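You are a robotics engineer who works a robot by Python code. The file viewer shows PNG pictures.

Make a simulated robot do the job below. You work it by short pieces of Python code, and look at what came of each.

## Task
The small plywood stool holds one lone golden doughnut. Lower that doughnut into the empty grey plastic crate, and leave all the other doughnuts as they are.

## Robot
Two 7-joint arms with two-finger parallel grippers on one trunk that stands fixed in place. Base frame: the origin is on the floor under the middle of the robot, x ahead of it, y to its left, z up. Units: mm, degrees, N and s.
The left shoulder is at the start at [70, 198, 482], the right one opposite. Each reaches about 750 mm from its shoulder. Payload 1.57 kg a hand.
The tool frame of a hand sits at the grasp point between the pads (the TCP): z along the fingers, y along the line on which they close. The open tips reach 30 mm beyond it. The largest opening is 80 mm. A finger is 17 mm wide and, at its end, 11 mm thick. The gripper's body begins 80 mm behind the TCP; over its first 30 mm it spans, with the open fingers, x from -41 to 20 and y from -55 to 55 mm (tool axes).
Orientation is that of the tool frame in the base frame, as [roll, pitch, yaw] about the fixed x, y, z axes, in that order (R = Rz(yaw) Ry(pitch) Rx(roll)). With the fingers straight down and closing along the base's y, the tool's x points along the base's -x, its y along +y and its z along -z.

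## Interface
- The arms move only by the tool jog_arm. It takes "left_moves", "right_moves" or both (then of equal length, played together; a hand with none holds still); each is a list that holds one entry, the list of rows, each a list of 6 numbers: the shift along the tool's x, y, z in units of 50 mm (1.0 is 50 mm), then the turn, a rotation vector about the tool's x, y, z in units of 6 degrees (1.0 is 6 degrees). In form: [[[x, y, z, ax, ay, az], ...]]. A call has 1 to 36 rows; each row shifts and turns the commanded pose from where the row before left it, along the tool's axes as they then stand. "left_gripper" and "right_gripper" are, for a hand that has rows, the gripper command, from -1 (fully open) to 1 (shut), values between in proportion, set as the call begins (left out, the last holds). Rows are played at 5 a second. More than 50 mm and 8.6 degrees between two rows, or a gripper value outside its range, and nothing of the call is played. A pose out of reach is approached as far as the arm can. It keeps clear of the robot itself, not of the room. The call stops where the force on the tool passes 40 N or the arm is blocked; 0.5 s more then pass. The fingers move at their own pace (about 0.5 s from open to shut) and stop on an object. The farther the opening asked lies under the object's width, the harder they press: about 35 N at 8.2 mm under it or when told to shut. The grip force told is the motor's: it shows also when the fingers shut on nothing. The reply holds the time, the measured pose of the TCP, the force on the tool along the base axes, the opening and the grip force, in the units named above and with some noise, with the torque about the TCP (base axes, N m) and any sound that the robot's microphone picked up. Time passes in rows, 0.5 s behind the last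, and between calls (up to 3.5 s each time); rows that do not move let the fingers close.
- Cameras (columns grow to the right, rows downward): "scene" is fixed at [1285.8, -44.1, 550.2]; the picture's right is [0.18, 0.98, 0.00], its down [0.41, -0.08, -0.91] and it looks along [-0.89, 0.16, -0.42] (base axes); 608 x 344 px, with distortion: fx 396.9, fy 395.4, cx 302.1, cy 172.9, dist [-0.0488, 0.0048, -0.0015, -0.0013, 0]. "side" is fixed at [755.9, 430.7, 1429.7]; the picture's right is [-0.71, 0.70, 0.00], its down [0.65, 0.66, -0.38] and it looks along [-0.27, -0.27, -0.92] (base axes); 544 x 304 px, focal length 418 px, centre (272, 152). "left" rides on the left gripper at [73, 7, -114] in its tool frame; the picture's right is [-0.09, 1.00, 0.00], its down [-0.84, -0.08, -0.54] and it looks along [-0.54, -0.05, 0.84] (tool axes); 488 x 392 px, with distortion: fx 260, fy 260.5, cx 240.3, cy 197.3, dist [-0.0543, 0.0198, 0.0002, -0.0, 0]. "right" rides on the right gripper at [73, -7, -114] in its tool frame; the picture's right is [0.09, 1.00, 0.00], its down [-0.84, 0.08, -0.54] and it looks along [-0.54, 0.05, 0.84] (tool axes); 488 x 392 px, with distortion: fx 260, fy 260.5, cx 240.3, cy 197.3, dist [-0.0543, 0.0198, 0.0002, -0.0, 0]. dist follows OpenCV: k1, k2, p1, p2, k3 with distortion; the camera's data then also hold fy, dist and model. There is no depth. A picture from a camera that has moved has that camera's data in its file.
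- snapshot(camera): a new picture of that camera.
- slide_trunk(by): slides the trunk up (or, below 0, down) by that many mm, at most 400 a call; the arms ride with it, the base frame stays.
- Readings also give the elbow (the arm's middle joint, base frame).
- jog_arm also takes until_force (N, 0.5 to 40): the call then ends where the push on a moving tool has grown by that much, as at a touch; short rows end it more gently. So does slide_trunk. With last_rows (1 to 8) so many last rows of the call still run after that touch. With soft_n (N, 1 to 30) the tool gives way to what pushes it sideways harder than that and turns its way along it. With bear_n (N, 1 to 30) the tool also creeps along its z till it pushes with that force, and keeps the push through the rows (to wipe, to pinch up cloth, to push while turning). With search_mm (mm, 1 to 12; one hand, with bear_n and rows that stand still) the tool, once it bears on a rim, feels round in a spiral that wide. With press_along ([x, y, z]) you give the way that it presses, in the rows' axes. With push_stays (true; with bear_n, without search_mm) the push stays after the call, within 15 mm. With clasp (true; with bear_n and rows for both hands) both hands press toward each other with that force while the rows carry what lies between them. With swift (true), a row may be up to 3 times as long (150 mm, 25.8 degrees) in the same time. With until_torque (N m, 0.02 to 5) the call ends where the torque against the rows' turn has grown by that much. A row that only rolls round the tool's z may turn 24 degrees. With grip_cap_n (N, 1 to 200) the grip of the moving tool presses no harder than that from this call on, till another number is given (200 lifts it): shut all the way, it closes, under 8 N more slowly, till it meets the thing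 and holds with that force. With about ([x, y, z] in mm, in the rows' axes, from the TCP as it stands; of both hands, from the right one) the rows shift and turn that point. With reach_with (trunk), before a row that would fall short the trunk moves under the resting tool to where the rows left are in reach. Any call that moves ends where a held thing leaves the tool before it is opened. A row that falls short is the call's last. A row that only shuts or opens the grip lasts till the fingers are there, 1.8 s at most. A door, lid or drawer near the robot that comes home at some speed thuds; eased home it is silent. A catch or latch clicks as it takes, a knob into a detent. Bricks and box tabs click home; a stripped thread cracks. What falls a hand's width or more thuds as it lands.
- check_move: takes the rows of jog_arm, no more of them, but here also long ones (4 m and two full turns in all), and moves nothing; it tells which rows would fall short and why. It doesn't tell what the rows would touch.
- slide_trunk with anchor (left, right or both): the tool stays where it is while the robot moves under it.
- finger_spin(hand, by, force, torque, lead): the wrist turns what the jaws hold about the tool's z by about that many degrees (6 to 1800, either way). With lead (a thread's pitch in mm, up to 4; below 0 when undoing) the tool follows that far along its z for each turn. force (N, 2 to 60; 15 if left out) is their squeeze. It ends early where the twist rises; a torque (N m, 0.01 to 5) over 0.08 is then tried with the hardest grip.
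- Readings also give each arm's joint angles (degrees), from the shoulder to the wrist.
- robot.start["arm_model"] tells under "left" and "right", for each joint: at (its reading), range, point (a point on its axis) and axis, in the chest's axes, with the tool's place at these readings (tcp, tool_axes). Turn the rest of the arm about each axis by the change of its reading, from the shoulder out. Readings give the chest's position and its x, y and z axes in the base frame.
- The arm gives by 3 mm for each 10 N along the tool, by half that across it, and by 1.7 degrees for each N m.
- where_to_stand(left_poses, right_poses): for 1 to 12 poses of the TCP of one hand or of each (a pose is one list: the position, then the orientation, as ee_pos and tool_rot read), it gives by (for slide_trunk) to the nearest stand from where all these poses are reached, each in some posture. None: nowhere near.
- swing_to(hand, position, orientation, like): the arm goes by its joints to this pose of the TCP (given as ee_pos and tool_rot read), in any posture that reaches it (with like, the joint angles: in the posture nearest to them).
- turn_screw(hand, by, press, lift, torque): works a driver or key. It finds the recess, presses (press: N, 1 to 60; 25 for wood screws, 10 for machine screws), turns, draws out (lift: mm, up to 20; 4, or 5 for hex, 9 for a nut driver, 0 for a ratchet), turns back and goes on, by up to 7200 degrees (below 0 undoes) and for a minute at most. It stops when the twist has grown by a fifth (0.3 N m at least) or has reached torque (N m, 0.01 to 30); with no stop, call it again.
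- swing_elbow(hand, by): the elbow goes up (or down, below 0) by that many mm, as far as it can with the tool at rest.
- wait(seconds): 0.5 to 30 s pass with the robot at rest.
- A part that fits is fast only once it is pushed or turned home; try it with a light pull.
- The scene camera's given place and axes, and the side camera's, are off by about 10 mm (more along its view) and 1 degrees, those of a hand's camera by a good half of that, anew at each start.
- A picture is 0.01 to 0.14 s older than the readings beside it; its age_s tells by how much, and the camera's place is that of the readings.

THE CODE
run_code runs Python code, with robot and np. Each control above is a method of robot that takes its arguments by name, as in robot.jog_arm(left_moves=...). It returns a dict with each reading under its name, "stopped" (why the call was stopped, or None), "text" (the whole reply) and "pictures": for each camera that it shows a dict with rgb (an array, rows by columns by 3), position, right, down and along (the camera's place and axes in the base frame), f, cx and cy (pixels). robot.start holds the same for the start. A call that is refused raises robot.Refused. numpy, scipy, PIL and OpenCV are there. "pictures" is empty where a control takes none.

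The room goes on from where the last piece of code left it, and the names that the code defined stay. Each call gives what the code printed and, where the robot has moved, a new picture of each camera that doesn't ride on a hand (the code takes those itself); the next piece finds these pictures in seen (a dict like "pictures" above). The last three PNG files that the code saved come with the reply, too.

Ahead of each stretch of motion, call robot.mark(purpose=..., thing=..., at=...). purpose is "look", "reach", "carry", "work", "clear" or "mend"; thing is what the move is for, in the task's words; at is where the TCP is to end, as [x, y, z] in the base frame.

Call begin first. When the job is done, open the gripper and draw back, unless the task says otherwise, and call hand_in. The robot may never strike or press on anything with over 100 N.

Request:
begin()

```text
The code runs in /workdir/runs/start0.
time: 0.0
left_ee_pos: [417.9, 164.9, 438.0]
left_tool_rot: [-180.0, -0.1, 179.9]
left_ft_force: [-0.4, 0.9, 0.2]
left_moment: [-0.01, -0.02, -0.02]
left_finger_gap: 80.0
left_finger_force: 0.0
left_joint angles: [100.3, 47.6, -72.3, 89.0, -82.9, 115.2, -135.9]
left_elbow: [251.3, 364.0, 520.9]
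right_ee_pos: [442.7, -169.3, 426.6]
right_tool_rot: [180.0, -0.1, -180.0]
right_ft_force: [0.1, 0.1, 0.0]
right_moment: [0.01, -0.03, -0.01]
right_finger_gap: 80.0
right_finger_force: 0.1
right_joint angles: [97.0, 45.0, -70.0, 83.2, -87.8, 115.2, -140.4]
right_elbow: [263.4, -357.5, 512.2]
trunk travel left (down, up): [-55.0, 885.0]
chest position: [-0.1, -0.7, 481.5]
chest axes: [[1.0, 0.0, -0.0028], [0.0, 1.0, 0.0], [0.0028, 0.0, 1.0]]
at 0 s; pictures: scene, side
```

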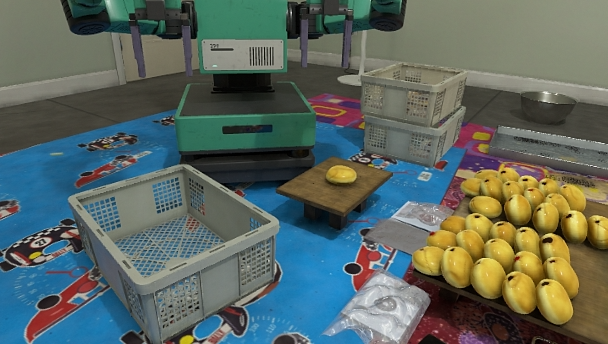

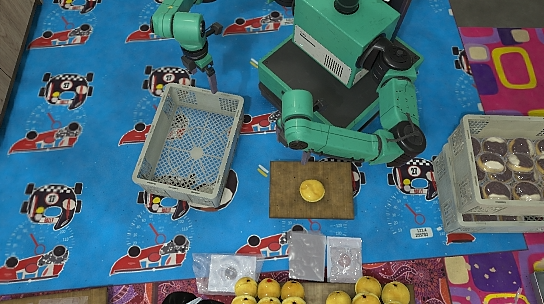

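```python
from PIL import Image
import cv2
print(robot.start.keys())
P={}
for c in ['scene','side','left','right']:
    r=robot.snapshot(camera=c)
    p=r['pictures'][c]; P[c]=p
    print(c,{k:v for k,v in p.items() if k!='rgb'})
def save(p,name,s=3,box=None):
    im=Image.fromarray(np.array(p['rgb'],dtype=np.uint8))
    if box: im=im.crop(box)
    im.resize((im.width*s,im.height*s),Image.BICUBIC).save(name)
save(P['scene'],'a.png');save(P['side'],'b.png');save(P['left'],'c.png',2)
print(robot.start['arm_model'])
```

```text
dict_keys(['stopped', 'text', 'time', 'left_ee_pos', 'left_tool_rot', 'left_ft_force', 'left_moment', 'left_finger_gap', 'left_finger_force', 'left_joint angles', 'left_elbow', 'right_ee_pos', 'right_tool_rot', 'right_ft_force', 'right_moment', 'right_finger_gap', 'right_finger_force', 'right_joint angles', 'right_elbow', 'trunk travel left (down, up)', 'chest position', 'chest axes', 'pictures', 'arm_model'])
scene {'position': array([1285.8,  -44.1,  550.2]), 'right': array([0.1807, 0.9835, 0.    ]), 'down': array([ 0.409 , -0.0752, -0.9094]), 'along': array([-0.8944,  0.1644, -0.4159]), 'f': 396.9, 'cx': 302.1, 'cy': 172.9, 'fy': 395.4, 'dist': array([-0.0488,  0.0048, -0.0015, -0.0013,  0.    ]), 'model': 'radial', 'age_s': 0.112}
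side {'position': array([ 755.9,  430.7, 1429.7]), 'right': array([-0.7141,  0.7001,  0.    ]), 'down': array([ 0.6465,  0.6594, -0.3837]), 'along': array([-0.2686, -0.274 , -0.9235]), 'f': 417.6, 'cx': 272.0, 'cy': 152.0, 'age_s': 0.117}
left {'position': array([345.2, 172.1, 551.5]), 'right': array([ 9.130e-02,  9.958e-01, -4.000e-04]), 'down': array([ 0.8381, -0.0767,  0.54  ]), 'along': array([ 0.5377, -0.0496, -0.8416]), 'f': 260.0, 'cx': 240.3, 'cy': 197.3, 'fy': 260.5, 'dist': array([-0.0543,  0.0198,  0.0002, -0.    ,  0.    ]), 'model': 'radial', 'age_s': 0.128}
right {'position': array([ 370.7, -175.6,  540.2]), 'right': array([-9.150e-02,  9.958e-01, -1.000e-04]), 'down': array([0.8369, 0.0771, 0.5418]), 'along': array([ 0.5396,  0.0495, -0.8405]), 'f': 260.0, 'cx': 240.3, 'cy': 197.3, 'fy': 260.5, 'dist': array([-0.0543,  0.0198,  0.0002, -0.    ,  0.    ]), 'model': 'radial', 'age_s': 0.125}
{'left': {'at': [100.26, 47.62, -72.26, 89.0, -82.91, 115.21, -135.92], 'range': [[-66.0, 170.0], [-23.0, 147.0], [-147.0, 147.0], [2.0, 144.0], [-164.0, 164.0], [-115.0, 115.0], [-172.0, 172.0]], 'point': [[68.6, 133.5, 0.5], [68.6, 198.3, 0.5], [118.3, 253.7, 9.6], [252.0, 365.1, 42.8], [329.2, 328.5, 85.2], [415.0, 165.3, 168.2], [415.3, 165.3, 113.2]], 'axis': [[0.0, -1.0, 0.0], [-0.1809, 0.0, 0.9835], [-0.6629, -0.7387, -0.1219], [0.3937, -0.2053, -0.896], [-0.6483, 0.629, -0.429], [0.6953, 0.7187, 0.0031], [-0.0046, 0.0002, 1.0]], 'slides': [False, False, False, False, False, False, False], 'tcp': [416.0, 165.2, -41.8], 'tool_axes': [[-1.0, -0.0005, -0.0046], [-0.0005, 1.0, -0.0002], [0.0046, -0.0002, -1.0]]}, 'right': {'at': [97.01, 44.97, -70.02, 83.22, -87.79, 115.21, -140.36], 'range': [[-66.0, 170.0], [-23.0, 147.0], [-147.0, 147.0], [2.0, 144.0], [-164.0, 164.0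], [-115.0, 115.0], [-172.0, 172.0]], 'point': [[68.6, -133.5, 0.5], [68.6, -198.4, 0.5], [121.3, -251.3, 7.1], [261.2, -356.4, 34.3], [341.9, -325.5, 74.5], [440.0, -169.4, 157.6], [440.3, -169.4, 102.6]], 'axis': [[0.0, -1.0, 0.0], [0.1248, 0.0, -0.9922], [0.702, -0.7067, 0.0883], [-0.3568, -0.2417, 0.9024], [0.6949, 0.5769, 0.4293], [-0.6377, 0.7703, -0.003], [0.0047, 0.0001, -1.0]], 'slides': [False, False, False, False, False, False, False], 'tcp': [441.0, -169.4, -52.4], 'tool_axes': [[-1.0, 0.0004, -0.0047], [0.0004, 1.0, 0.0001], [0.0047, 0.0001, -1.0]]}}
at 0 s; pictures: a.png, b.png, c.png
```

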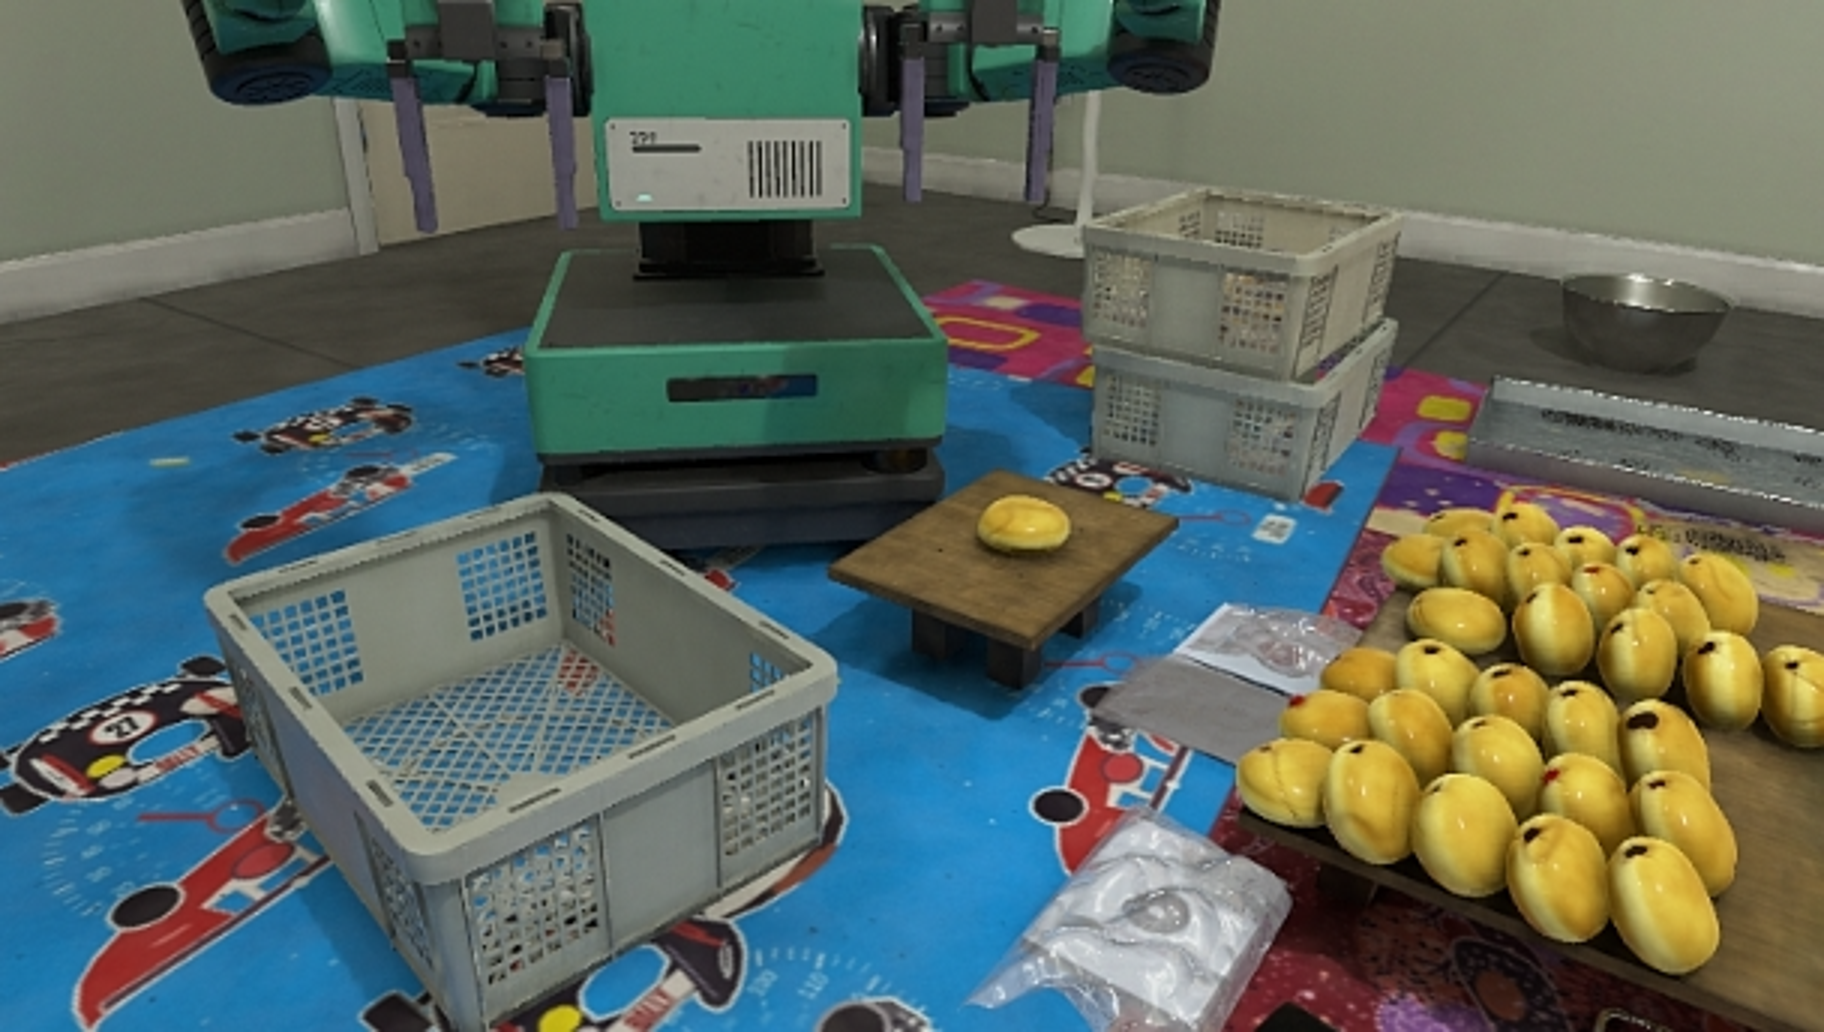

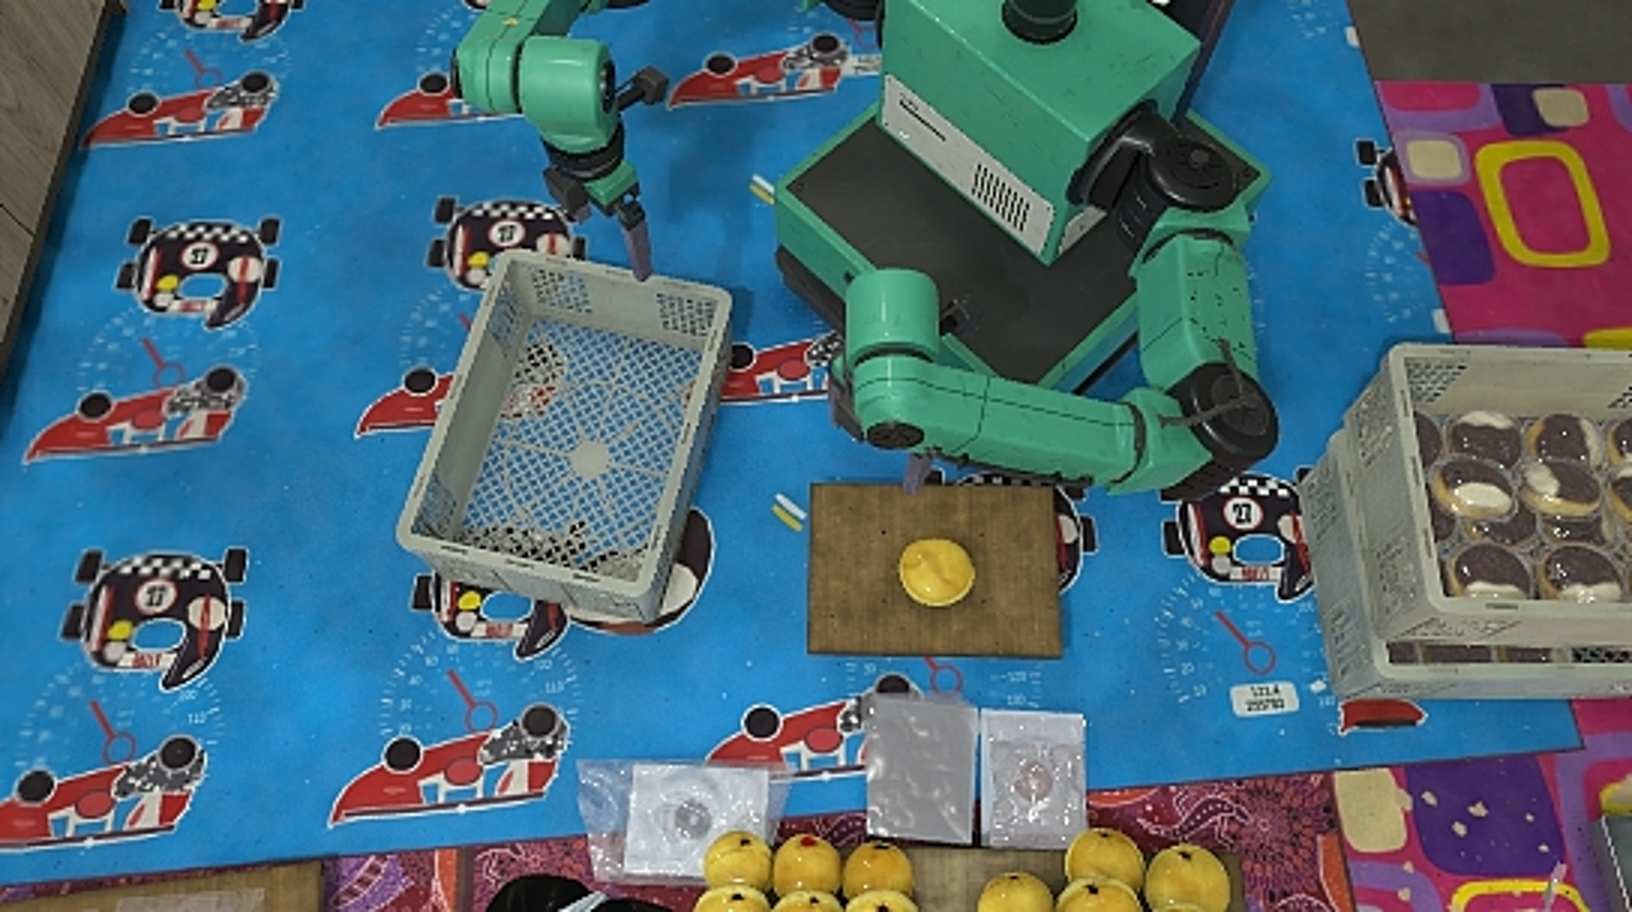

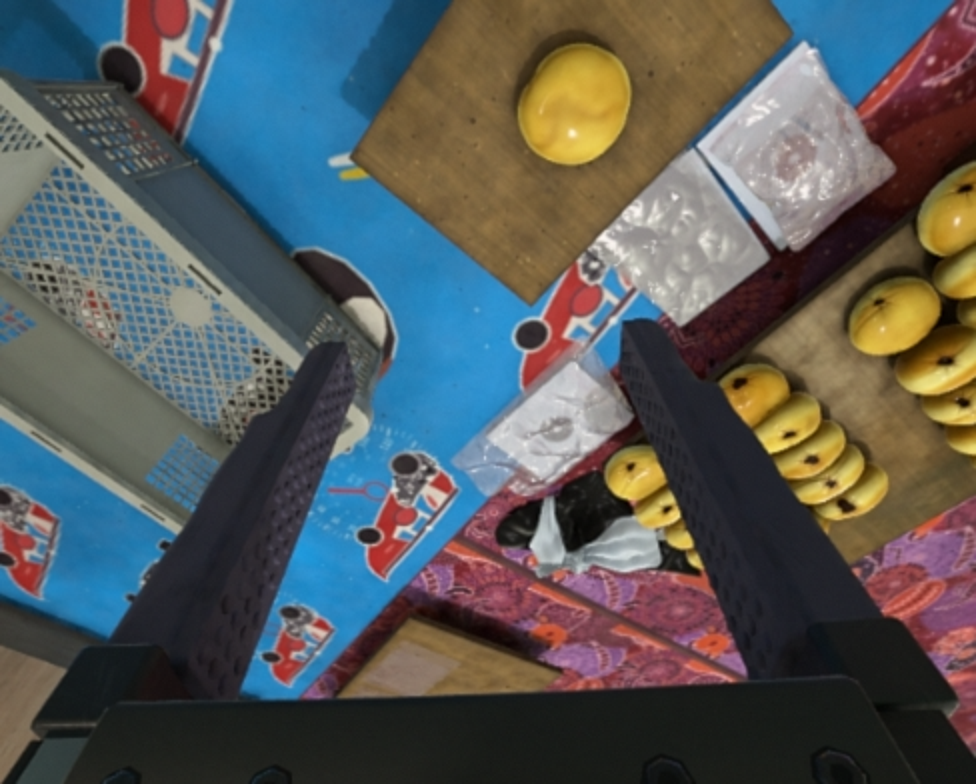

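```python
def KD(p):
    K=np.array([[p['f'],0,p['cx']],[0,p.get('fy',p['f']),p['cy']],[0,0,1.]]); D=np.array(p.get('dist',np.zeros(5)),float)
    return K,D
def ray(p,uv):
    K,D=KD(p)
    x,y=cv2.undistortPoints(np.array([[uv]],float),K,D)[0,0]
    d=x*p['right']+y*p['down']+p['along']; return p['position'],d/np.linalg.norm(d)
def tri(obs):
    A=np.zeros((3,3));b=np.zeros(3);R=[]
    for p,uv in obs:
        o,d=ray(p,uv);M=np.eye(3)-np.outer(d,d);A+=M;b+=M@o;R.append((o,M))
    X=np.linalg.solve(A,b)
    return X.round(1),[round(float(np.linalg.norm(M@(X-o))),1) for o,M in R]
def atz(p,uv,z):
    o,d=ray(p,uv);return (o+d*(z-o[2])/d[2]).round(1)
def proj(p,X):
    K,D=KD(p);X=np.atleast_2d(X)-p['position']
    C=np.stack([X@p['right'],X@p['down'],X@p['along']],1)
    return cv2.projectPoints(C,np.zeros(3),np.zeros(3),K,D)[0][:,0]
def u(x,y,s): return ((x+.5)/s-.5,(y+.5)/s-.5)
S,T,L,Rr=P['scene'],P['side'],P['left'],P['right']
print('donut',tri([(S,u(1023,524,3)),(T,u(936,572,3)),(L,u(574,104,2))]))
print('stool c1',tri([(S,u(830,567,3)),(T,u(811,485,3)),(L,u(351,156,2))]))
print('stool c2',tri([(S,u(1031,637,3)),(T,u(808,653,3)),(L,u(532,304,2))]))
print('stool c3',tri([(S,u(1178,518,3)),(T,u(1062,657,3)),(L,u(793,35,2))]))
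print('stool c4',tri([(S,u(997,470,3)),(T,u(1053,487,3))]))
print('crate',tri([(S,u(205,592,3)),(T,u(503,250,3))]),tri([(S,u(553,490,3)),(T,u(733,290,3))]),tri([(S,u(838,660,3)),(T,u(648,598,3))]),tri([(S,u(420,862,3)),(T,u(396,540,3))]))
save(Rr,'a.png',2);save(L,'b.png',8,(240,0,340,100));save(S,'c.png',8,(270,140,400,240))
```

```text
donut (array([374.8, 231.4, 114.6]), [5.1, 2.5, 7.2])
stool c1 (array([396.9,  56.6,  97.2]), [3.4, 1.4, 4.6])
stool c2 (array([536.9, 194.4,  97.6]), [6.0, 2.0, 7.7])
stool c3 (array([343.1, 391.1,  97. ]), [7.5, 3.5, 10.3])
stool c4 (array([200. , 248.9,  93. ]), [0.8, 0.8])
crate (array([ 463.9, -402.6,  151.3]), [2.8, 2.8]) (array([ 304.1, -172.7,  146.6]), [1.9, 1.9]) (array([622.3,  35.4, 142.8]), [3.6, 3.6]) (array([ 775.2, -202.7,  140.1]), [0.6, 0.6])
at 0 s; pictures: a.png, b.png, c.png
```

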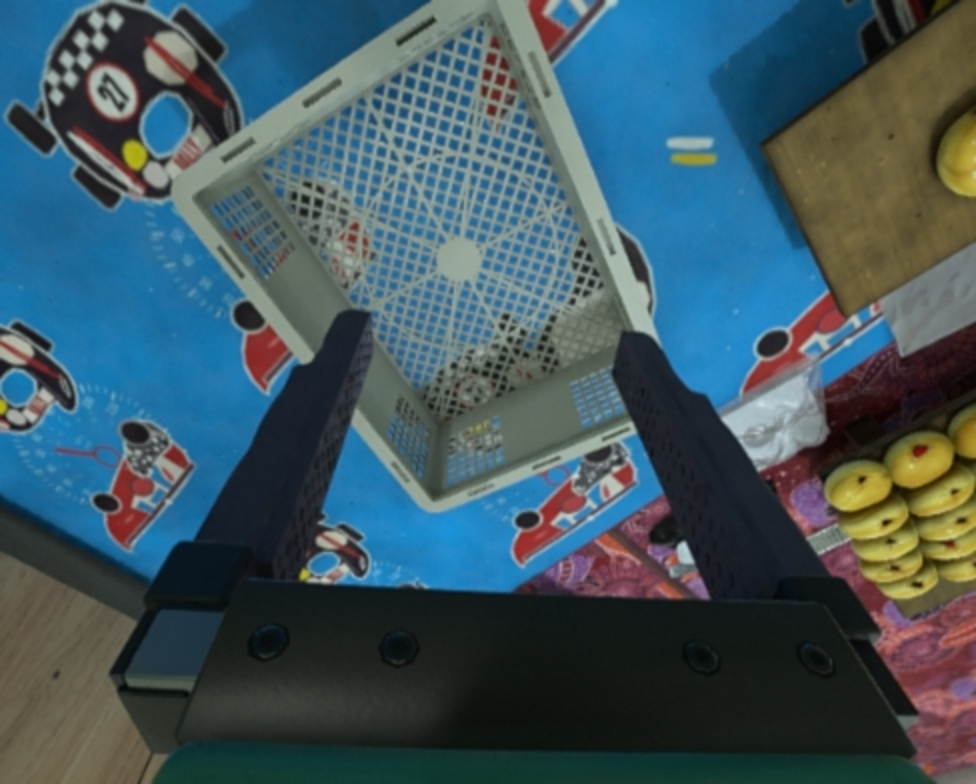

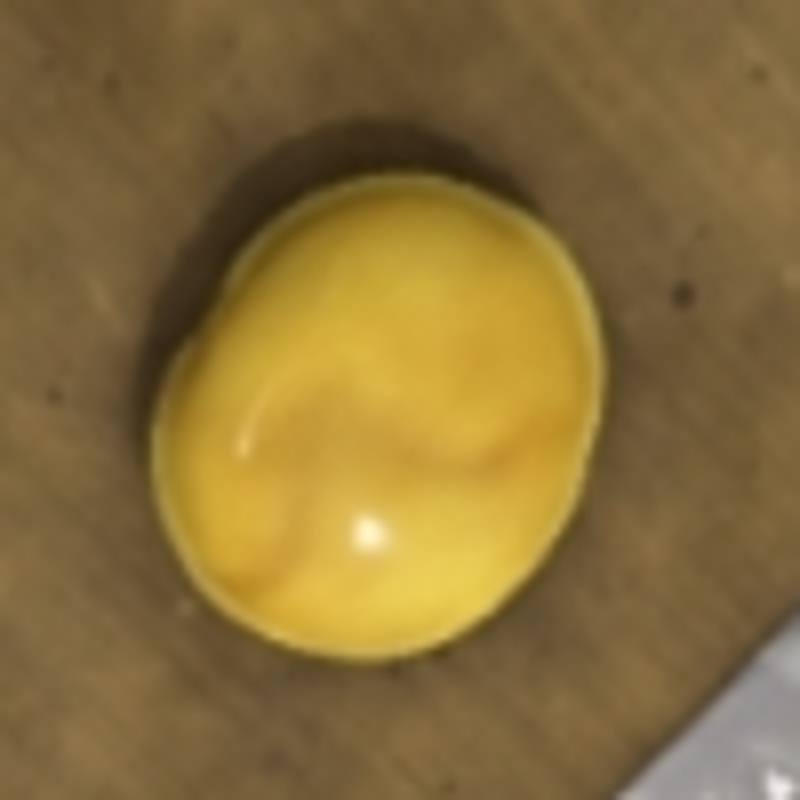

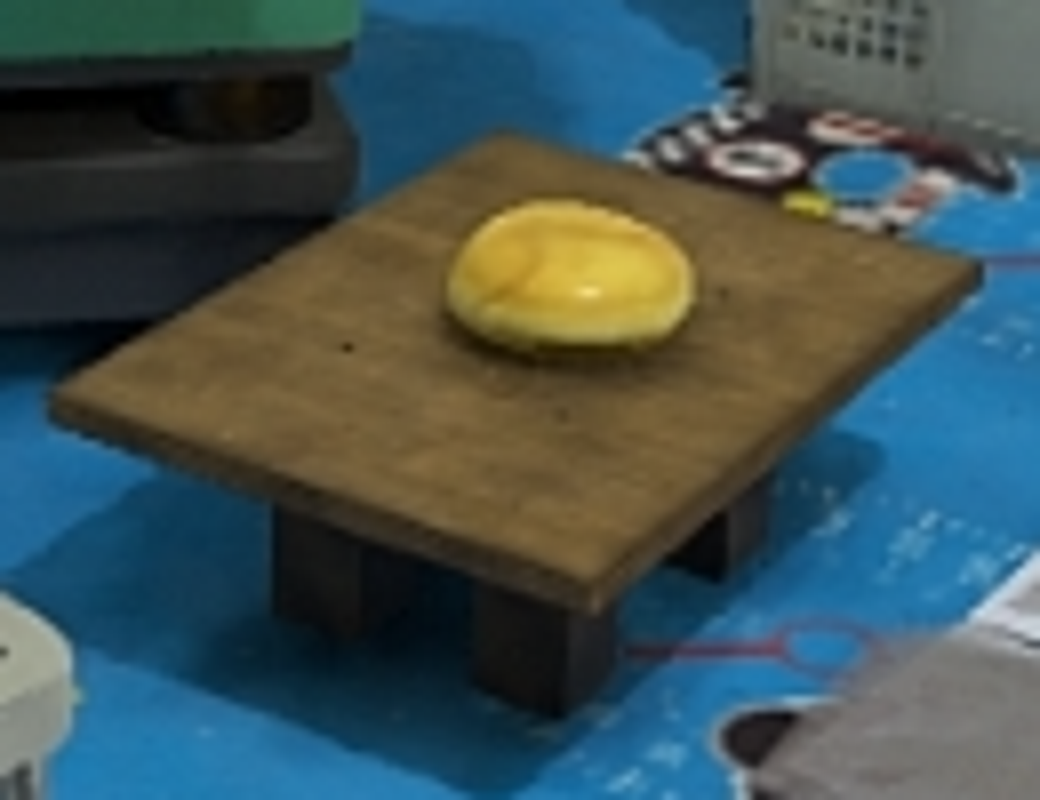

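```python
def outline(p,seed,s=8,half=45):
    x0,y0=int(max(0,seed[0]-half)),int(max(0,seed[1]-half))
    im=np.array(p['rgb'],np.uint8)[y0:int(seed[1]+half),x0:int(seed[0]+half)]
    big=cv2.resize(im,None,fx=s,fy=s,interpolation=cv2.INTER_CUBIC).astype(float)
    return big,x0,y0
def ortho(p,z,c,half=70,s=6):
    n=int(2*half*s)
    g=(np.arange(n)+.5)/s-half
    # picture: right=+y, down=+x
    X=np.stack([c[0]+g[:,None]+0*g[None,:],c[1]+g[None,:]+0*g[:,None],np.full((n,n),z)],-1).reshape(-1,3)
    uv=proj(p,X).reshape(n,n,2).astype(np.float32)
    return cv2.remap(np.array(p['rgb'],np.uint8),uv[...,0],uv[...,1],cv2.INTER_CUBIC)
def measure(im,c,half=70,s=6,thr=135):
    a=im.astype(float)
    m=((a[...,0]+a[...,1])/2>thr)&(a[...,0]-a[...,2]>25)
    m=m.astype(np.uint8)
    cs,_=cv2.findContours(m,cv2.RETR_EXTERNAL,cv2.CHAIN_APPROX_NONE)
    k=max(cs,key=cv2.contourArea)
    pts=(k[:,0,::-1]+.5)/s-half+np.array(c[:2])
    out=im.copy();cv2.drawContours(out,[k],-1,(255,0,0),1)
    res=[]
    for a_ in range(0,180,10):
        d=np.array([np.cos(np.radians(a_)),np.sin(np.radians(a_))]);q=pts@d
        res.append((a_,round(q.max()-q.min(),1)))
    print('centre',((pts.max(0)+pts.min(0))/2).round(1),[(a,float(b)) for a,b in res])
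    return out,pts
c=(375,231)
o1,_=measure(ortho(L,115,c),c,thr=122);o2,_=measure(ortho(T,115,c),c,thr=135)
Image.fromarray(np.hstack([o1,o2])).save('a.png')
```

```text
centre [379.1 238.3] [(0, 77.0), (10, 75.9), (20, 75.4), (30, 74.6), (40, 73.6), (50, 74.5), (60, 78.3), (70, 81.1), (80, 82.7), (90, 83.8), (100, 85.0), (110, 85.4), (120, 85.5), (130, 85.3), (140, 84.0), (150, 82.1), (160, 80.3), (170, 78.8)]
centre [375.8 227.3] [(0, 78.7), (10, 78.8), (20, 78.7), (30, 78.3), (40, 76.5), (50, 76.1), (60, 78.2), (70, 79.4), (80, 80.8), (90, 81.8), (100, 82.5), (110, 82.7), (120, 83.1), (130, 83.4), (140, 82.3), (150, 80.5), (160, 78.9), (170, 79.1)]
at 0 s; pictures: a.png
```

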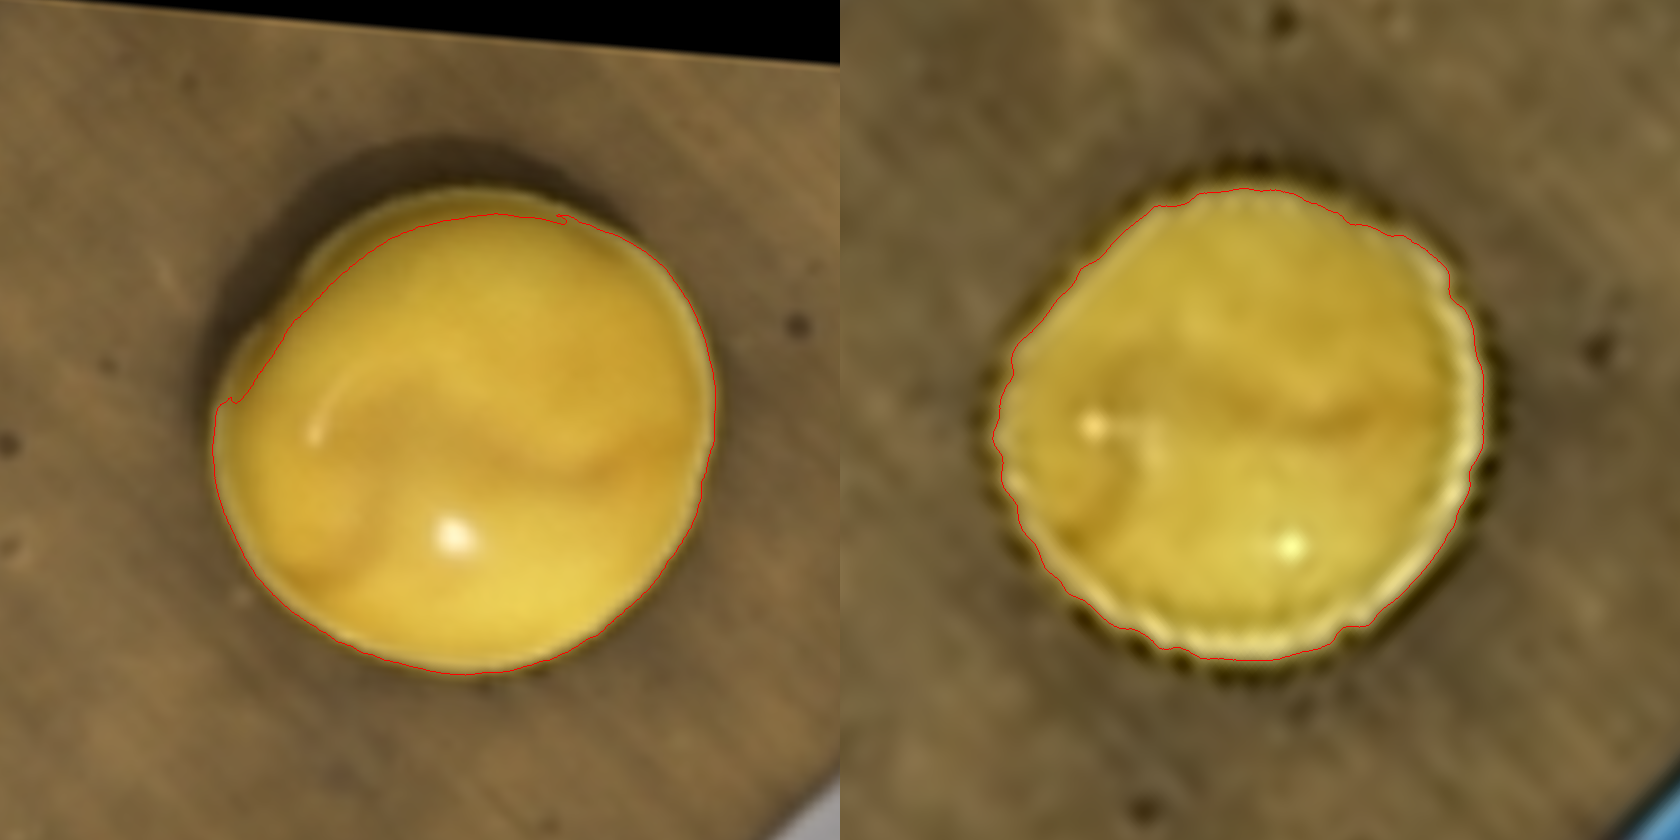

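```python
from scipy.spatial.transform import Rotation as Ro, Slerp
def Rtool(ydeg,tilt=0,tdir=0):
    # tool y along ydeg; fingers lean by tilt toward horizontal direction tdir
    y=np.array([np.cos(np.radians(ydeg)),np.sin(np.radians(ydeg)),0]);z=np.array([0,0,-1.]);x=np.cross(y,z)
    R=np.stack([x,y,z],1)
    d=np.array([np.cos(np.radians(tdir)),np.sin(np.radians(tdir)),0]);ax=np.cross(z,d)
    return Ro.from_rotvec(ax*np.radians(tilt)).as_matrix()@R
def rpy(R): return Ro.from_matrix(R).as_euler('xyz',degrees=True)
def Rm(e): return Ro.from_euler('xyz',e,degrees=True).as_matrix()
def pose(p,R): return [float(v) for v in list(p)+list(rpy(R))]
for t in [0,5,10,15]:
    r=robot.where_to_stand(right_poses=[pose([376,232,132],Rtool(42,t,50))]);print('R grasp',t,r['text'])
for t in [0,10,20,25,30]:
  for pt in ([450,-200,40],[480,-190,40],[541,-186,40]):
    r=robot.where_to_stand(left_poses=[pose(pt,Rtool(222,t,-48))]);print('L place',t,pt,r['text'])
  r=robot.where_to_stand(left_poses=[pose([376,232,130],Rtool(222,t,-48))]);print('L grasp',t,r['text'])
print(tri([(T,u(589,460,3)),(L,u(190,306,2)),(Rr,u(459,260,2))]))
```

```text
R grasp 0 by: None
R grasp 5 by: None
R grasp 10 by: None
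R grasp 15 by: 0.0
L place 0 [450, -200, 40] by: None
L place 0 [480, -190, 40] by: None
L place 0 [541, -186, 40] by: None
L grasp 0 by: 0.0
L place 10 [450, -200, 40] by: None
L place 10 [480, -190, 40] by: None
L place 10 [541, -186, 40] by: None
L grasp 10 by: 0.0
L place 20 [450, -200, 40] by: None
L place 20 [480, -190, 40] by: None
L place 20 [541, -186, 40] by: None
L grasp 20 by: 0.0
L place 25 [450, -200, 40] by: None
L place 25 [480, -190, 40] by: None
L place 25 [541, -186, 40] by: None
L grasp 25 by: 0.0
L place 30 [450, -200, 40] by: 0.0
L place 30 [480, -190, 40] by: None
L place 30 [541, -186, 40] by: None
L grasp 30 by: 0.0
(array([ 545.6, -182.9,    5.6]), [2.3, 2.9, 2.3])
at 0 s; pictures: scene, side
```

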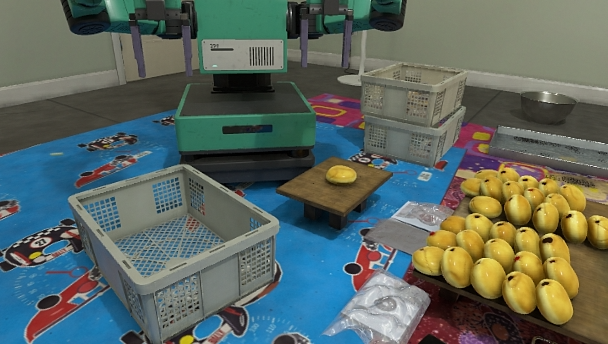

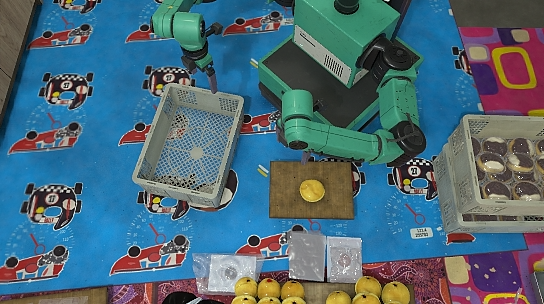

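```python
def rows_between(p0,R0,p1,R1,n):
    sl=Slerp([0,1],Ro.from_matrix([R0,R1]));rows=[];p=np.array(p0,float);R=R0
    for i in range(1,n+1):
        pn=np.array(p0)+(np.array(p1,float)-p0)*i/n;Rn=sl(i/n).as_matrix()
        rows.append([float(v) for v in list(R.T@(pn-p)/50)+list(np.degrees(Ro.from_matrix(R.T@Rn).as_rotvec())/6)]);p,R=pn,Rn
    return rows
st=robot.start
pl,Rl=np.array(st['left_ee_pos']),Rm(st['left_tool_rot']);pr,Rr0=np.array(st['right_ee_pos']),Rm(st['right_tool_rot'])
for t in [20,30]:
    Rg=Rtool(222,t,-48)
    rows=rows_between(pl,Rl,[376,232,130],Rg,4)+rows_between([376,232,130],Rg,[400,200,230],Rg,1)+rows_between([400,200,230],Rg,[470,-130,220],Rg,3)+rows_between([470,-130,220],Rg,[470,-190,40],Rg,4)
    rr=rows_between(pr,Rr0,[380,-420,430],Rr0,4)+[[0]*6]*8
    print(t,robot.check_move(left_moves=[rows],right_moves=[rr])['text'])
for t in [5,10,15]:
    Rg=Rtool(42,t,50)
    rows=rows_between(pr,Rr0,[376,232,230],Rg,4)+rows_between([376,232,230],Rg,[376,232,130],Rg,2)
    ll=rows_between(pl,Rl,[330,480,480],Rl,3)+[[0]*6]*3
    print('R',t,robot.check_move(left_moves=[ll],right_moves=[rows])['text'])
```

```text
20 left hand would fall short: row 12 (row 12: the arm would meet the robot's body; short by 26.0 mm and 0.0 degrees; the last pose is in reach with the trunk moved by -50.0 mm; with reach_with the robot looks for a place from which the rows are in reach)
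right hand would fall short: row 4, 5, 6, 7, 8, 9, 10, 11, 12 (row 4: joint 6, 7 at its end (1 is at the shoulder); short by 46.0 mm and 0.0 degrees; another posture of the arm reaches the last pose; with reach_with the robot looks for a place from which the rows are in reach)
30 right hand would fall short: row 4, 5, 6, 7, 8, 9, 10, 11, 12 (row 4: joint 6, 7 at its end (1 is at the shoulder); short by 46.0 mm and 0.0 degrees; another posture of the arm reaches the last pose; with reach_with the robot looks for a place from which the rows are in reach)
R 5 left hand would fall short: row 3, 4, 5, 6 (row 3: joint 6, 7 at its end (1 is at the shoulder); short by 110.0 mm and 0.0 degrees; another posture of the arm reaches the last pose; with reach_with the robot looks for a place from which the rows are in reach)
right hand would fall short: row 4, 5, 6 (row 4: the arm would meet the robot's body; short by 20.0 mm and 2.0 degrees; no clear posture reaches the last pose from here; it does with the tool turned by [15.0, -1.0, 1.0] degrees about the base axes; with reach_with the robot looks for a place from which the rows are in reach)
R 10 left hand would fall short: row 3, 4, 5, 6 (row 3: joint 6, 7 at its end (1 is at the shoulder); short by 110.0 mm and 0.0 degrees; another posture of the arm reaches the last pose; with reach_with the robot looks for a place from which the rows are in reach)
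right hand would fall short: row 5, 6 (row 5: the arm would meet the robot's body; short by 49.0 mm and 0.0 degrees; no clear posture reaches the last pose from here; it does with the tool turned by [11.0, 10.0, 3.0] degrees about the base axes; with reach_with the robot looks for a place from which the rows are in reach)
R 15 left hand would fall short: row 3, 4, 5, 6 (row 3: joint 6, 7 at its end (1 is at the shoulder); short by 110.0 mm and 0.0 degrees; another posture of the arm reaches the last pose; with reach_with the robot looks for a place from which the rows are in reach)
at 0 s; pictures: scene, side
```

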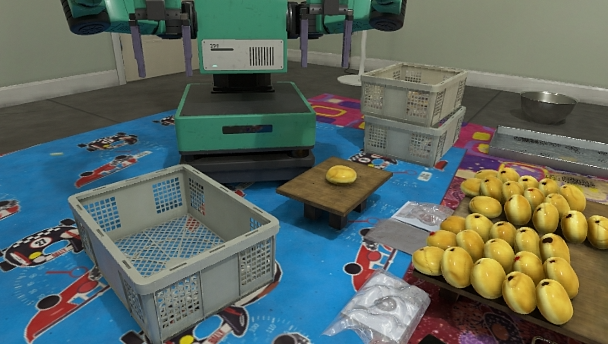

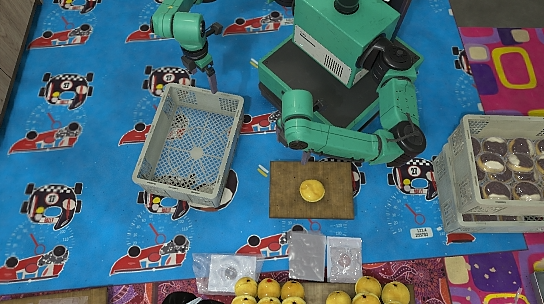

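```python
c=(540,-180)
ims=[ortho(p,145,c,half=300,s=1.4) for p in (S,T,L,Rr)]
def grid(im,c,half,s,step=50):
    im=im.copy()
    for v in range(-1000,1200,step):
        i=int((v-c[0]+half)*s);j=int((v-c[1]+half)*s)
        if 0<=i<im.shape[0]: cv2.line(im,(0,i),(im.shape[1],i),(255,255,0),1);cv2.putText(im,str(v),(2,i-2),0,.4,(255,255,255))
        if 0<=j<im.shape[1]: cv2.line(im,(j,0),(j,im.shape[0]),(255,255,0),1);cv2.putText(im,str(v),(j+2,12),0,.4,(255,255,255))
    return im
ims=[grid(i,c,300,1.4,100) for i in ims]
Image.fromarray(np.vstack([np.hstack(ims[:2]),np.hstack(ims[2:])])).save('a.png')
save(S,'b.png',6,(50,0,420,90));save(T,'c.png',8,(140,0,340,180))
```

```text
at 0 s; pictures: a.png, c.png
```

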